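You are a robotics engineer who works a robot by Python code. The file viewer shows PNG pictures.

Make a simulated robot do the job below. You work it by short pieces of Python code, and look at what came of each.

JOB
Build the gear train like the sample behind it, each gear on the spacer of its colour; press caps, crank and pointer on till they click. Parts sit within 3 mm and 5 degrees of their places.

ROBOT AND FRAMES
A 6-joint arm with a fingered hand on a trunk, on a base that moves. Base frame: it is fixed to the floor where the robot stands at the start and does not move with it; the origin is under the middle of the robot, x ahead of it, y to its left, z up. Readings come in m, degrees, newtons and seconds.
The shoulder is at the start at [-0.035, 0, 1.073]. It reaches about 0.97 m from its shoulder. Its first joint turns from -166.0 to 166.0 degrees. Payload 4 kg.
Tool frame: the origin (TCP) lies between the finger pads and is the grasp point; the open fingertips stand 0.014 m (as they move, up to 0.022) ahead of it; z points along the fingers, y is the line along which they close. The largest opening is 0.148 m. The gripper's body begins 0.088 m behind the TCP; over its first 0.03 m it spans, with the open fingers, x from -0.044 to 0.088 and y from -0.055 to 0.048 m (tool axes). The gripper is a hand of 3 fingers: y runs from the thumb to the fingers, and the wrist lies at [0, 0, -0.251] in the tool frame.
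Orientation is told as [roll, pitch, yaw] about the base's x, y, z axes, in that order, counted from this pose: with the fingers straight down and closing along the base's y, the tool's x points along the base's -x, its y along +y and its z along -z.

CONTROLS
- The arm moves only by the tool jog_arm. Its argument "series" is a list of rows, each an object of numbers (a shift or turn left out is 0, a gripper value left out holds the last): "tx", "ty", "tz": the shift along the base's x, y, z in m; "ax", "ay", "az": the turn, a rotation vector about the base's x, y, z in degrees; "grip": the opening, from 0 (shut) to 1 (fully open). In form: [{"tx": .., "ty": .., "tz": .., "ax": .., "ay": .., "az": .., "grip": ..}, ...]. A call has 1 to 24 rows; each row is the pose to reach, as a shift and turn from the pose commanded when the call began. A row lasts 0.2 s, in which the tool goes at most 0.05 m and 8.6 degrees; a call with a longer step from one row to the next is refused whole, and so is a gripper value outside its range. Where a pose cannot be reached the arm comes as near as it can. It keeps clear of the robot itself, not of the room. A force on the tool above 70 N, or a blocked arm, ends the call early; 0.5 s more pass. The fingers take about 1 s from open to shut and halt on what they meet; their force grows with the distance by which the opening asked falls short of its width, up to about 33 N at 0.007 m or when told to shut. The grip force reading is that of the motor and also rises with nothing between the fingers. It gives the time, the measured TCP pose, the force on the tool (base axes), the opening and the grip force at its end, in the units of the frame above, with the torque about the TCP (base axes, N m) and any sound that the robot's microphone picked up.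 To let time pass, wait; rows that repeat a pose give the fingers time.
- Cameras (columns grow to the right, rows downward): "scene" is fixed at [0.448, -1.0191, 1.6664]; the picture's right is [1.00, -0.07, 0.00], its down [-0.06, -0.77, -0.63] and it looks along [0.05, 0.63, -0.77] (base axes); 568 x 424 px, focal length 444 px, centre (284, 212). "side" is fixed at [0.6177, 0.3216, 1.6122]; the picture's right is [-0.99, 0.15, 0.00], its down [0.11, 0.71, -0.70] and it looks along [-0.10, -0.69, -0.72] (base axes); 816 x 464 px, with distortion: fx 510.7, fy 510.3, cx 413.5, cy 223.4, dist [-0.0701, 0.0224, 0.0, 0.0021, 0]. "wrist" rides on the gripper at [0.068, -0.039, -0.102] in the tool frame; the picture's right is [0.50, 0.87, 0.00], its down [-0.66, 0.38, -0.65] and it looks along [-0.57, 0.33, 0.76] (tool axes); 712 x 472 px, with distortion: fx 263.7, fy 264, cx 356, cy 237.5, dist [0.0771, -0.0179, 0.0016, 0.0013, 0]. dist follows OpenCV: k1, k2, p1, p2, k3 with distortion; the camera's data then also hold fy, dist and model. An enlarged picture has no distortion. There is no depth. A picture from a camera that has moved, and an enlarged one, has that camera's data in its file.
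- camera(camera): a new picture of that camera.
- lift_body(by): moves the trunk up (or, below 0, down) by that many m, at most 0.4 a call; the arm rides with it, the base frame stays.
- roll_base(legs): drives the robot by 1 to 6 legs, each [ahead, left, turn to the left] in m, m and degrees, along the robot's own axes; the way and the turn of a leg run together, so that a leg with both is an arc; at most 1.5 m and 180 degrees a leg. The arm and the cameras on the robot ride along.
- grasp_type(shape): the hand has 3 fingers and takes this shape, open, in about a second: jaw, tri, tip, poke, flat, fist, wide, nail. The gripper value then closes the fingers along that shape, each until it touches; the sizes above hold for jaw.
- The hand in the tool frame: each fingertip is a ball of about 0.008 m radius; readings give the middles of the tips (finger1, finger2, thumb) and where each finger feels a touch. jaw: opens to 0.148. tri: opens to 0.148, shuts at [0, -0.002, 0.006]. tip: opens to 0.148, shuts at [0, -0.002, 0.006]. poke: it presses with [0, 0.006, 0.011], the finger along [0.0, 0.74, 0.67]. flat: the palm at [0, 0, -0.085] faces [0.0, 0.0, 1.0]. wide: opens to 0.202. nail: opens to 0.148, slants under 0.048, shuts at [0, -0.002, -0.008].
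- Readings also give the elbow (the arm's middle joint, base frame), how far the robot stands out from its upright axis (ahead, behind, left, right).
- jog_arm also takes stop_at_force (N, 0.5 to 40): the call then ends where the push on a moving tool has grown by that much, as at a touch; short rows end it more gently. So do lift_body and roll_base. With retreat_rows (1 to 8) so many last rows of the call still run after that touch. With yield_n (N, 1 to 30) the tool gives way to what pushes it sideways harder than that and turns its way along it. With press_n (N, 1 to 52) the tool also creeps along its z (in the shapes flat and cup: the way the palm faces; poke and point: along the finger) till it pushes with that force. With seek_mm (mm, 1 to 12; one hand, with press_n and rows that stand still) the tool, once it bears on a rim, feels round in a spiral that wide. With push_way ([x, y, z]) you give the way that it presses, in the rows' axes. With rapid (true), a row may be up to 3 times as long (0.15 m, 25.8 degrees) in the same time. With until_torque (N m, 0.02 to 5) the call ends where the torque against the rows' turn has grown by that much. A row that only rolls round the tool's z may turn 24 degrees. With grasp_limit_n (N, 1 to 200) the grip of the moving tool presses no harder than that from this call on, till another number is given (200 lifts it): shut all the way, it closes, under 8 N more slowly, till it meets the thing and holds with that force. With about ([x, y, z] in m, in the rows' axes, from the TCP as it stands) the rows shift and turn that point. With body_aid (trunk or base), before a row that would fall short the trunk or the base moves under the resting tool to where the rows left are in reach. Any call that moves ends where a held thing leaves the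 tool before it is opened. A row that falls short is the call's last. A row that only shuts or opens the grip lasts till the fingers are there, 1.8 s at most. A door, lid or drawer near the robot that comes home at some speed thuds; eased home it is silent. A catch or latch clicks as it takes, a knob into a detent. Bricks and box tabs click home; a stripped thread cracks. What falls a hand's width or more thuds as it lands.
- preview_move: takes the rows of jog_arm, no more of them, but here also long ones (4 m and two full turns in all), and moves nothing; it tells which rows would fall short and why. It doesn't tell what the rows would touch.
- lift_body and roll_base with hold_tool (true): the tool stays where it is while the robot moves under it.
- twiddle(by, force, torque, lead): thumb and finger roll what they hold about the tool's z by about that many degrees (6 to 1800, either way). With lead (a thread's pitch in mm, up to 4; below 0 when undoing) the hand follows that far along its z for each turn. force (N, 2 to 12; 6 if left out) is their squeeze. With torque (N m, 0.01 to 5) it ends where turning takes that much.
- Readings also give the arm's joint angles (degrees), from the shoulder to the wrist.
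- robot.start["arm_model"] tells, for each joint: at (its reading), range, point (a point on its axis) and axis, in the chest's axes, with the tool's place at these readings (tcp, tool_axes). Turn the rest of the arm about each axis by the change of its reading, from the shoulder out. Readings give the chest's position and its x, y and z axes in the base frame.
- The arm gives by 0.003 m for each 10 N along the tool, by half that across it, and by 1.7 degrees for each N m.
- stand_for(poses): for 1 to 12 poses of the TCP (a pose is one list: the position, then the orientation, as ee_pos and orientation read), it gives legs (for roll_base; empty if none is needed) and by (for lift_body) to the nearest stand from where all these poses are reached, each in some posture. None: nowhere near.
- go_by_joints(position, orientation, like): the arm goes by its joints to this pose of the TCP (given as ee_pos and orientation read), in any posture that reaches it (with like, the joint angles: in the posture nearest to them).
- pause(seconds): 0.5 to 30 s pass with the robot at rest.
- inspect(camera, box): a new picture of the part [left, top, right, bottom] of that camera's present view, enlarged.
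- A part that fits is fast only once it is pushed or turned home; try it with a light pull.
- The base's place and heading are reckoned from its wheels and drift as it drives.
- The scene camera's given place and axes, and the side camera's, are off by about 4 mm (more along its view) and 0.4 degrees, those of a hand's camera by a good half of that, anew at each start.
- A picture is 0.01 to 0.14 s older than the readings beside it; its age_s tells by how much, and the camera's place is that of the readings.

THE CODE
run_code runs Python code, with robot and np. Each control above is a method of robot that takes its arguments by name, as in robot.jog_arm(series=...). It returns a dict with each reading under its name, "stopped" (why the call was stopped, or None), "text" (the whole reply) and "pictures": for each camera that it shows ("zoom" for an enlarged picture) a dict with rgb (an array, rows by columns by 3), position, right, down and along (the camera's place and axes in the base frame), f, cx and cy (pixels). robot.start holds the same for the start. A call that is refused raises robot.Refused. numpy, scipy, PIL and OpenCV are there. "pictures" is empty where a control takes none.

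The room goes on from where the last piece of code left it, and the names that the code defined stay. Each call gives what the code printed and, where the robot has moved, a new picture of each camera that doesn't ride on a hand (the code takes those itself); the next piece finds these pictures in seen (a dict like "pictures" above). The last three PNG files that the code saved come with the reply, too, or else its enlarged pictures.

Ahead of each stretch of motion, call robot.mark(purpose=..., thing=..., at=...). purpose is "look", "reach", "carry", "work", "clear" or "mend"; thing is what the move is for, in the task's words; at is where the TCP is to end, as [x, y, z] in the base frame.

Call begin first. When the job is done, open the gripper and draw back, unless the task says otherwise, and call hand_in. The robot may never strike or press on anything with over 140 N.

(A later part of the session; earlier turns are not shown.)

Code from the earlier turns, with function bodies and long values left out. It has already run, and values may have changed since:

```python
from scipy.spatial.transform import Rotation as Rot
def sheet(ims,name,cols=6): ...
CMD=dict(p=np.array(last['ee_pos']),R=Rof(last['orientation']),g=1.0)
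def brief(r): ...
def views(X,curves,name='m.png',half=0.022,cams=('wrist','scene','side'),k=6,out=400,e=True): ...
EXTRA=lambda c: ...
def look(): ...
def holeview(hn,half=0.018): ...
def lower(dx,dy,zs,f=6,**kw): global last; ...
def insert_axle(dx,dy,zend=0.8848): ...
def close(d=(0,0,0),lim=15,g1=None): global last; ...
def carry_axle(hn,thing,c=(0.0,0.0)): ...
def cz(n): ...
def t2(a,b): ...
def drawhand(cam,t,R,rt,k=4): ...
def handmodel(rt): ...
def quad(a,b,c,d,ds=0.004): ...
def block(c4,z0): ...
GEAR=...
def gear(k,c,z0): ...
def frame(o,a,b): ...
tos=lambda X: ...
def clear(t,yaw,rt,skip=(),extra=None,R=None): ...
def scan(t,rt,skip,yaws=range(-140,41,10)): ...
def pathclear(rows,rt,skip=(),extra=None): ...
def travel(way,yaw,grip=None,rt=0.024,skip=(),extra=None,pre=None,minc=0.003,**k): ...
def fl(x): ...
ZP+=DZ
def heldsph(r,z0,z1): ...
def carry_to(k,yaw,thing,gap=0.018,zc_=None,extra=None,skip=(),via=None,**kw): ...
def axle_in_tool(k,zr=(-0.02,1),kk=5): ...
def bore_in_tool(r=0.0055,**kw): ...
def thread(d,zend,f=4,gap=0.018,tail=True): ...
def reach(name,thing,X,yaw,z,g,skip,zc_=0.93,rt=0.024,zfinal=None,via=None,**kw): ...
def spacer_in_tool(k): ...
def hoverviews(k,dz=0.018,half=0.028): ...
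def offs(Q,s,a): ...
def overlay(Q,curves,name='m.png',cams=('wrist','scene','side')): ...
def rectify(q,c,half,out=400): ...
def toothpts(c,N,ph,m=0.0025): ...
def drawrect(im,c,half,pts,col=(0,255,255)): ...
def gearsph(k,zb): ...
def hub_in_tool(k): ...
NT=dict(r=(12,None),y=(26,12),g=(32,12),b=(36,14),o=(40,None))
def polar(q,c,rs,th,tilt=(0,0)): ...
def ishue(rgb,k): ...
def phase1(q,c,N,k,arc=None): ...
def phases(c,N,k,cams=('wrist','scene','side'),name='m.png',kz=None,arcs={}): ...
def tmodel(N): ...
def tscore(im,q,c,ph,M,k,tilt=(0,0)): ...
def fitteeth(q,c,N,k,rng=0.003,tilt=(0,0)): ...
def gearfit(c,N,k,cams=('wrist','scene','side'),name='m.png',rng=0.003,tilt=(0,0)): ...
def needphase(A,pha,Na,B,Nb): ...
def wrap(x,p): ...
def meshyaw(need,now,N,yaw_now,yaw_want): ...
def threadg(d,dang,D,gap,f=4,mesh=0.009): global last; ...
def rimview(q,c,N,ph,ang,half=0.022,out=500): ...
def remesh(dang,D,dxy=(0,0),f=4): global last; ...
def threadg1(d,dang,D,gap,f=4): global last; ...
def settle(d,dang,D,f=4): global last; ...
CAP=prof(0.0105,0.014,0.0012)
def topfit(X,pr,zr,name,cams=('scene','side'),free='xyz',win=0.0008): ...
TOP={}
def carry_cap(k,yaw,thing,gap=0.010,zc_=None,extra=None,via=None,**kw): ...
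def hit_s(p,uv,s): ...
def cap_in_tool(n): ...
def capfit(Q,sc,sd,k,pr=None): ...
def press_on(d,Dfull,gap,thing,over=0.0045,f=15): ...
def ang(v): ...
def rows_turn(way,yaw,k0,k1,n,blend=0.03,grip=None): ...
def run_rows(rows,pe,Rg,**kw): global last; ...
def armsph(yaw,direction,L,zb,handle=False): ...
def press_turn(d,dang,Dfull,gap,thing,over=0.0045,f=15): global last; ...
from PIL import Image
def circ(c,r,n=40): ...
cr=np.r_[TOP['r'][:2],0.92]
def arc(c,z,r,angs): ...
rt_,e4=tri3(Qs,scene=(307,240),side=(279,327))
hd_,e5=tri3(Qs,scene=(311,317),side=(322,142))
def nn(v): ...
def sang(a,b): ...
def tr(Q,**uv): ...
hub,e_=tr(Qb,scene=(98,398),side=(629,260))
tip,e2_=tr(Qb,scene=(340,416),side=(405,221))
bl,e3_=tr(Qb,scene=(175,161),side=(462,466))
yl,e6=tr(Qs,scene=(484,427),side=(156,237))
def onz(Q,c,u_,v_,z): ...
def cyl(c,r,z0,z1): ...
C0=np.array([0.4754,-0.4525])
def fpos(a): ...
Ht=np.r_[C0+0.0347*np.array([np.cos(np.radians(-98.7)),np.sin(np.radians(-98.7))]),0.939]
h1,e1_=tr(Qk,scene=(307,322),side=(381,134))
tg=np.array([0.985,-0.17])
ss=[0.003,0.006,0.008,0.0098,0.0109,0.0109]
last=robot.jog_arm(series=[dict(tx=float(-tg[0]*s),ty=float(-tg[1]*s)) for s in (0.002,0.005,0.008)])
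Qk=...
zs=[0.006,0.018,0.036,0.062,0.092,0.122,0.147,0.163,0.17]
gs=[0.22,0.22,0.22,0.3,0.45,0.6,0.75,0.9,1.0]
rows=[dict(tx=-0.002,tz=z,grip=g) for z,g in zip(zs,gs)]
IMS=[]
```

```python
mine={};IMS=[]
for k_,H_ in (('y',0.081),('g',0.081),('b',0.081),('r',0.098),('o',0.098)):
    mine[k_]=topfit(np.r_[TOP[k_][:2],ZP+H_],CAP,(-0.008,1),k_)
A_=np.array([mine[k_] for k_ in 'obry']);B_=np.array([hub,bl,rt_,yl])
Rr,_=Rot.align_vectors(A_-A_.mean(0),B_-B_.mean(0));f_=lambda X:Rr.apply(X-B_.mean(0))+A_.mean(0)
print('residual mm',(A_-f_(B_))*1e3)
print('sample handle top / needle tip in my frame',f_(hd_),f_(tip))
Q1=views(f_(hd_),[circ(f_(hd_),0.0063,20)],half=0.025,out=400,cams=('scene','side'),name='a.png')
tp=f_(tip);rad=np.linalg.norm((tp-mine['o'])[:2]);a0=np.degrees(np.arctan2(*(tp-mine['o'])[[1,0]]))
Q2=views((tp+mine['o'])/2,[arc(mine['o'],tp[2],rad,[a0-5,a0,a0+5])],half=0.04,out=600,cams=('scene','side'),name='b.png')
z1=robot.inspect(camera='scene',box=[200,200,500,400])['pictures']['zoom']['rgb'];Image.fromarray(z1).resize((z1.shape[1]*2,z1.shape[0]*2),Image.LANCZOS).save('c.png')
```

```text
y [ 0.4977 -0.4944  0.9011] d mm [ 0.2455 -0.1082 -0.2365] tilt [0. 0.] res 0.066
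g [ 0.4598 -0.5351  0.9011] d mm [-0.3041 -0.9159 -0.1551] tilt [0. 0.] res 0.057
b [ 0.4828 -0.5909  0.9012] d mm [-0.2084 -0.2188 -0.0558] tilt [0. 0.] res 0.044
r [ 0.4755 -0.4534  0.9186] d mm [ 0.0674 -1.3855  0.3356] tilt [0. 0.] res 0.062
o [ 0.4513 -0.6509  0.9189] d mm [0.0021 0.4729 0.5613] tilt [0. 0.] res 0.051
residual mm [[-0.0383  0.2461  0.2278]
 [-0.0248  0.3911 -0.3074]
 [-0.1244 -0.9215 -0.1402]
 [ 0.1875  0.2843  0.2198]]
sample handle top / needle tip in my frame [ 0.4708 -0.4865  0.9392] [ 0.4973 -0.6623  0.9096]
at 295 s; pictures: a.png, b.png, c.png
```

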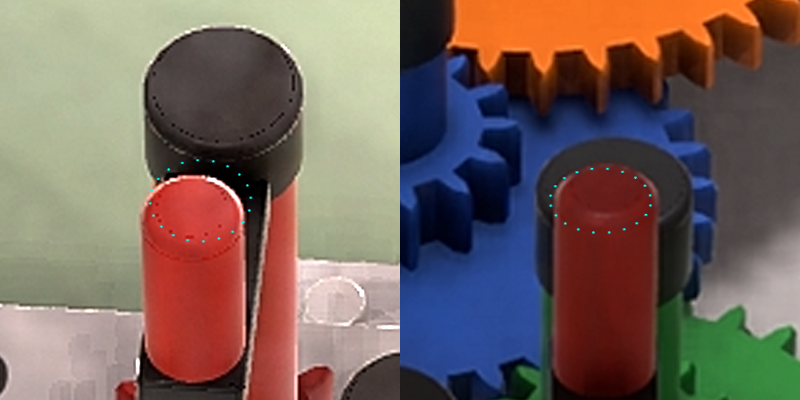

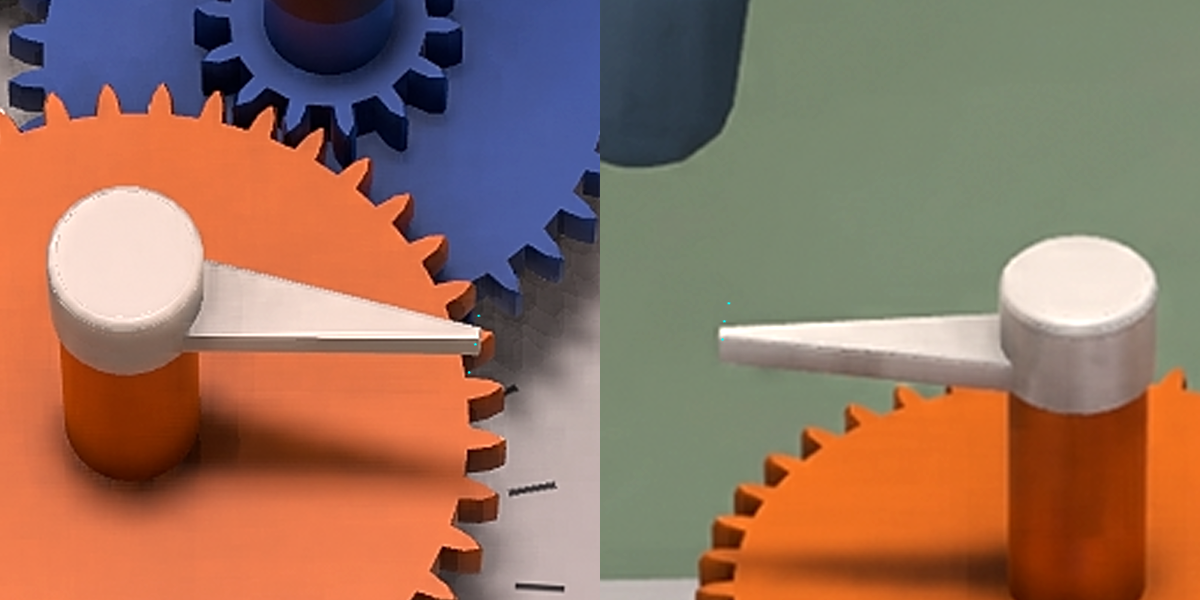

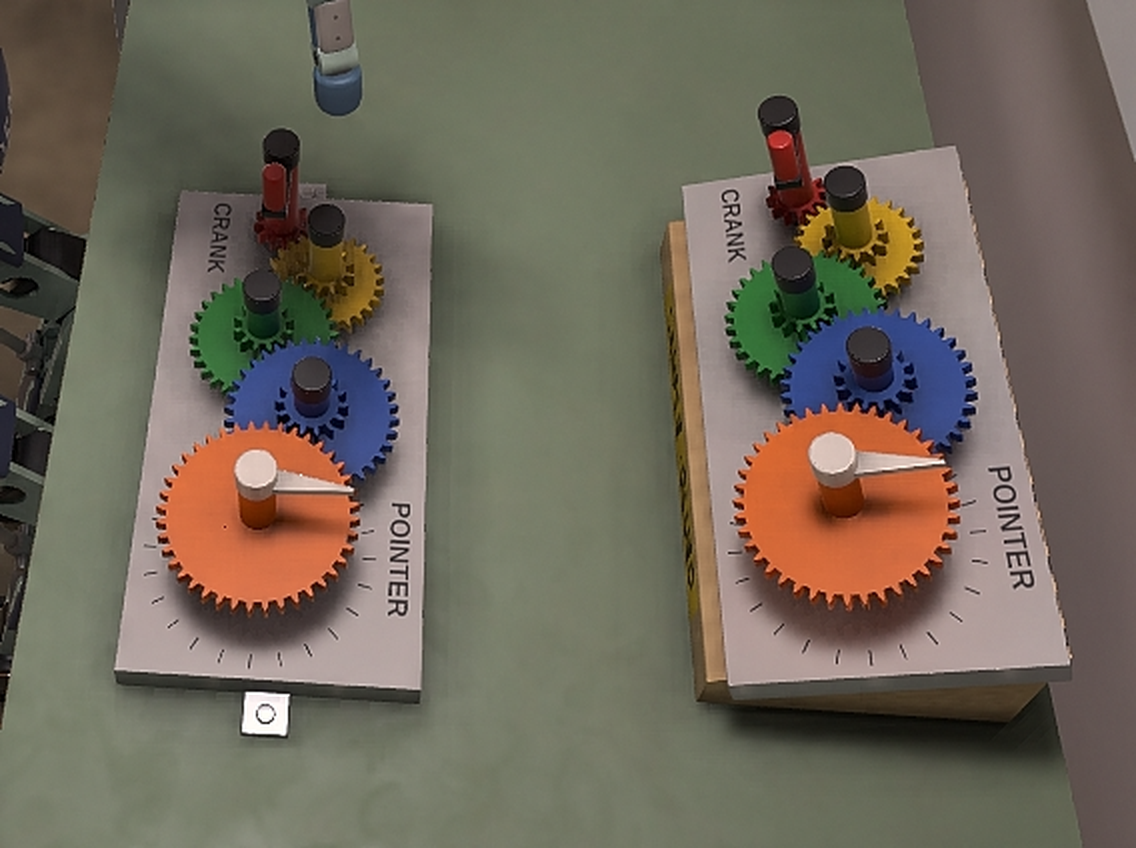

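Request:
hand_in()

```text
Handed in.
```

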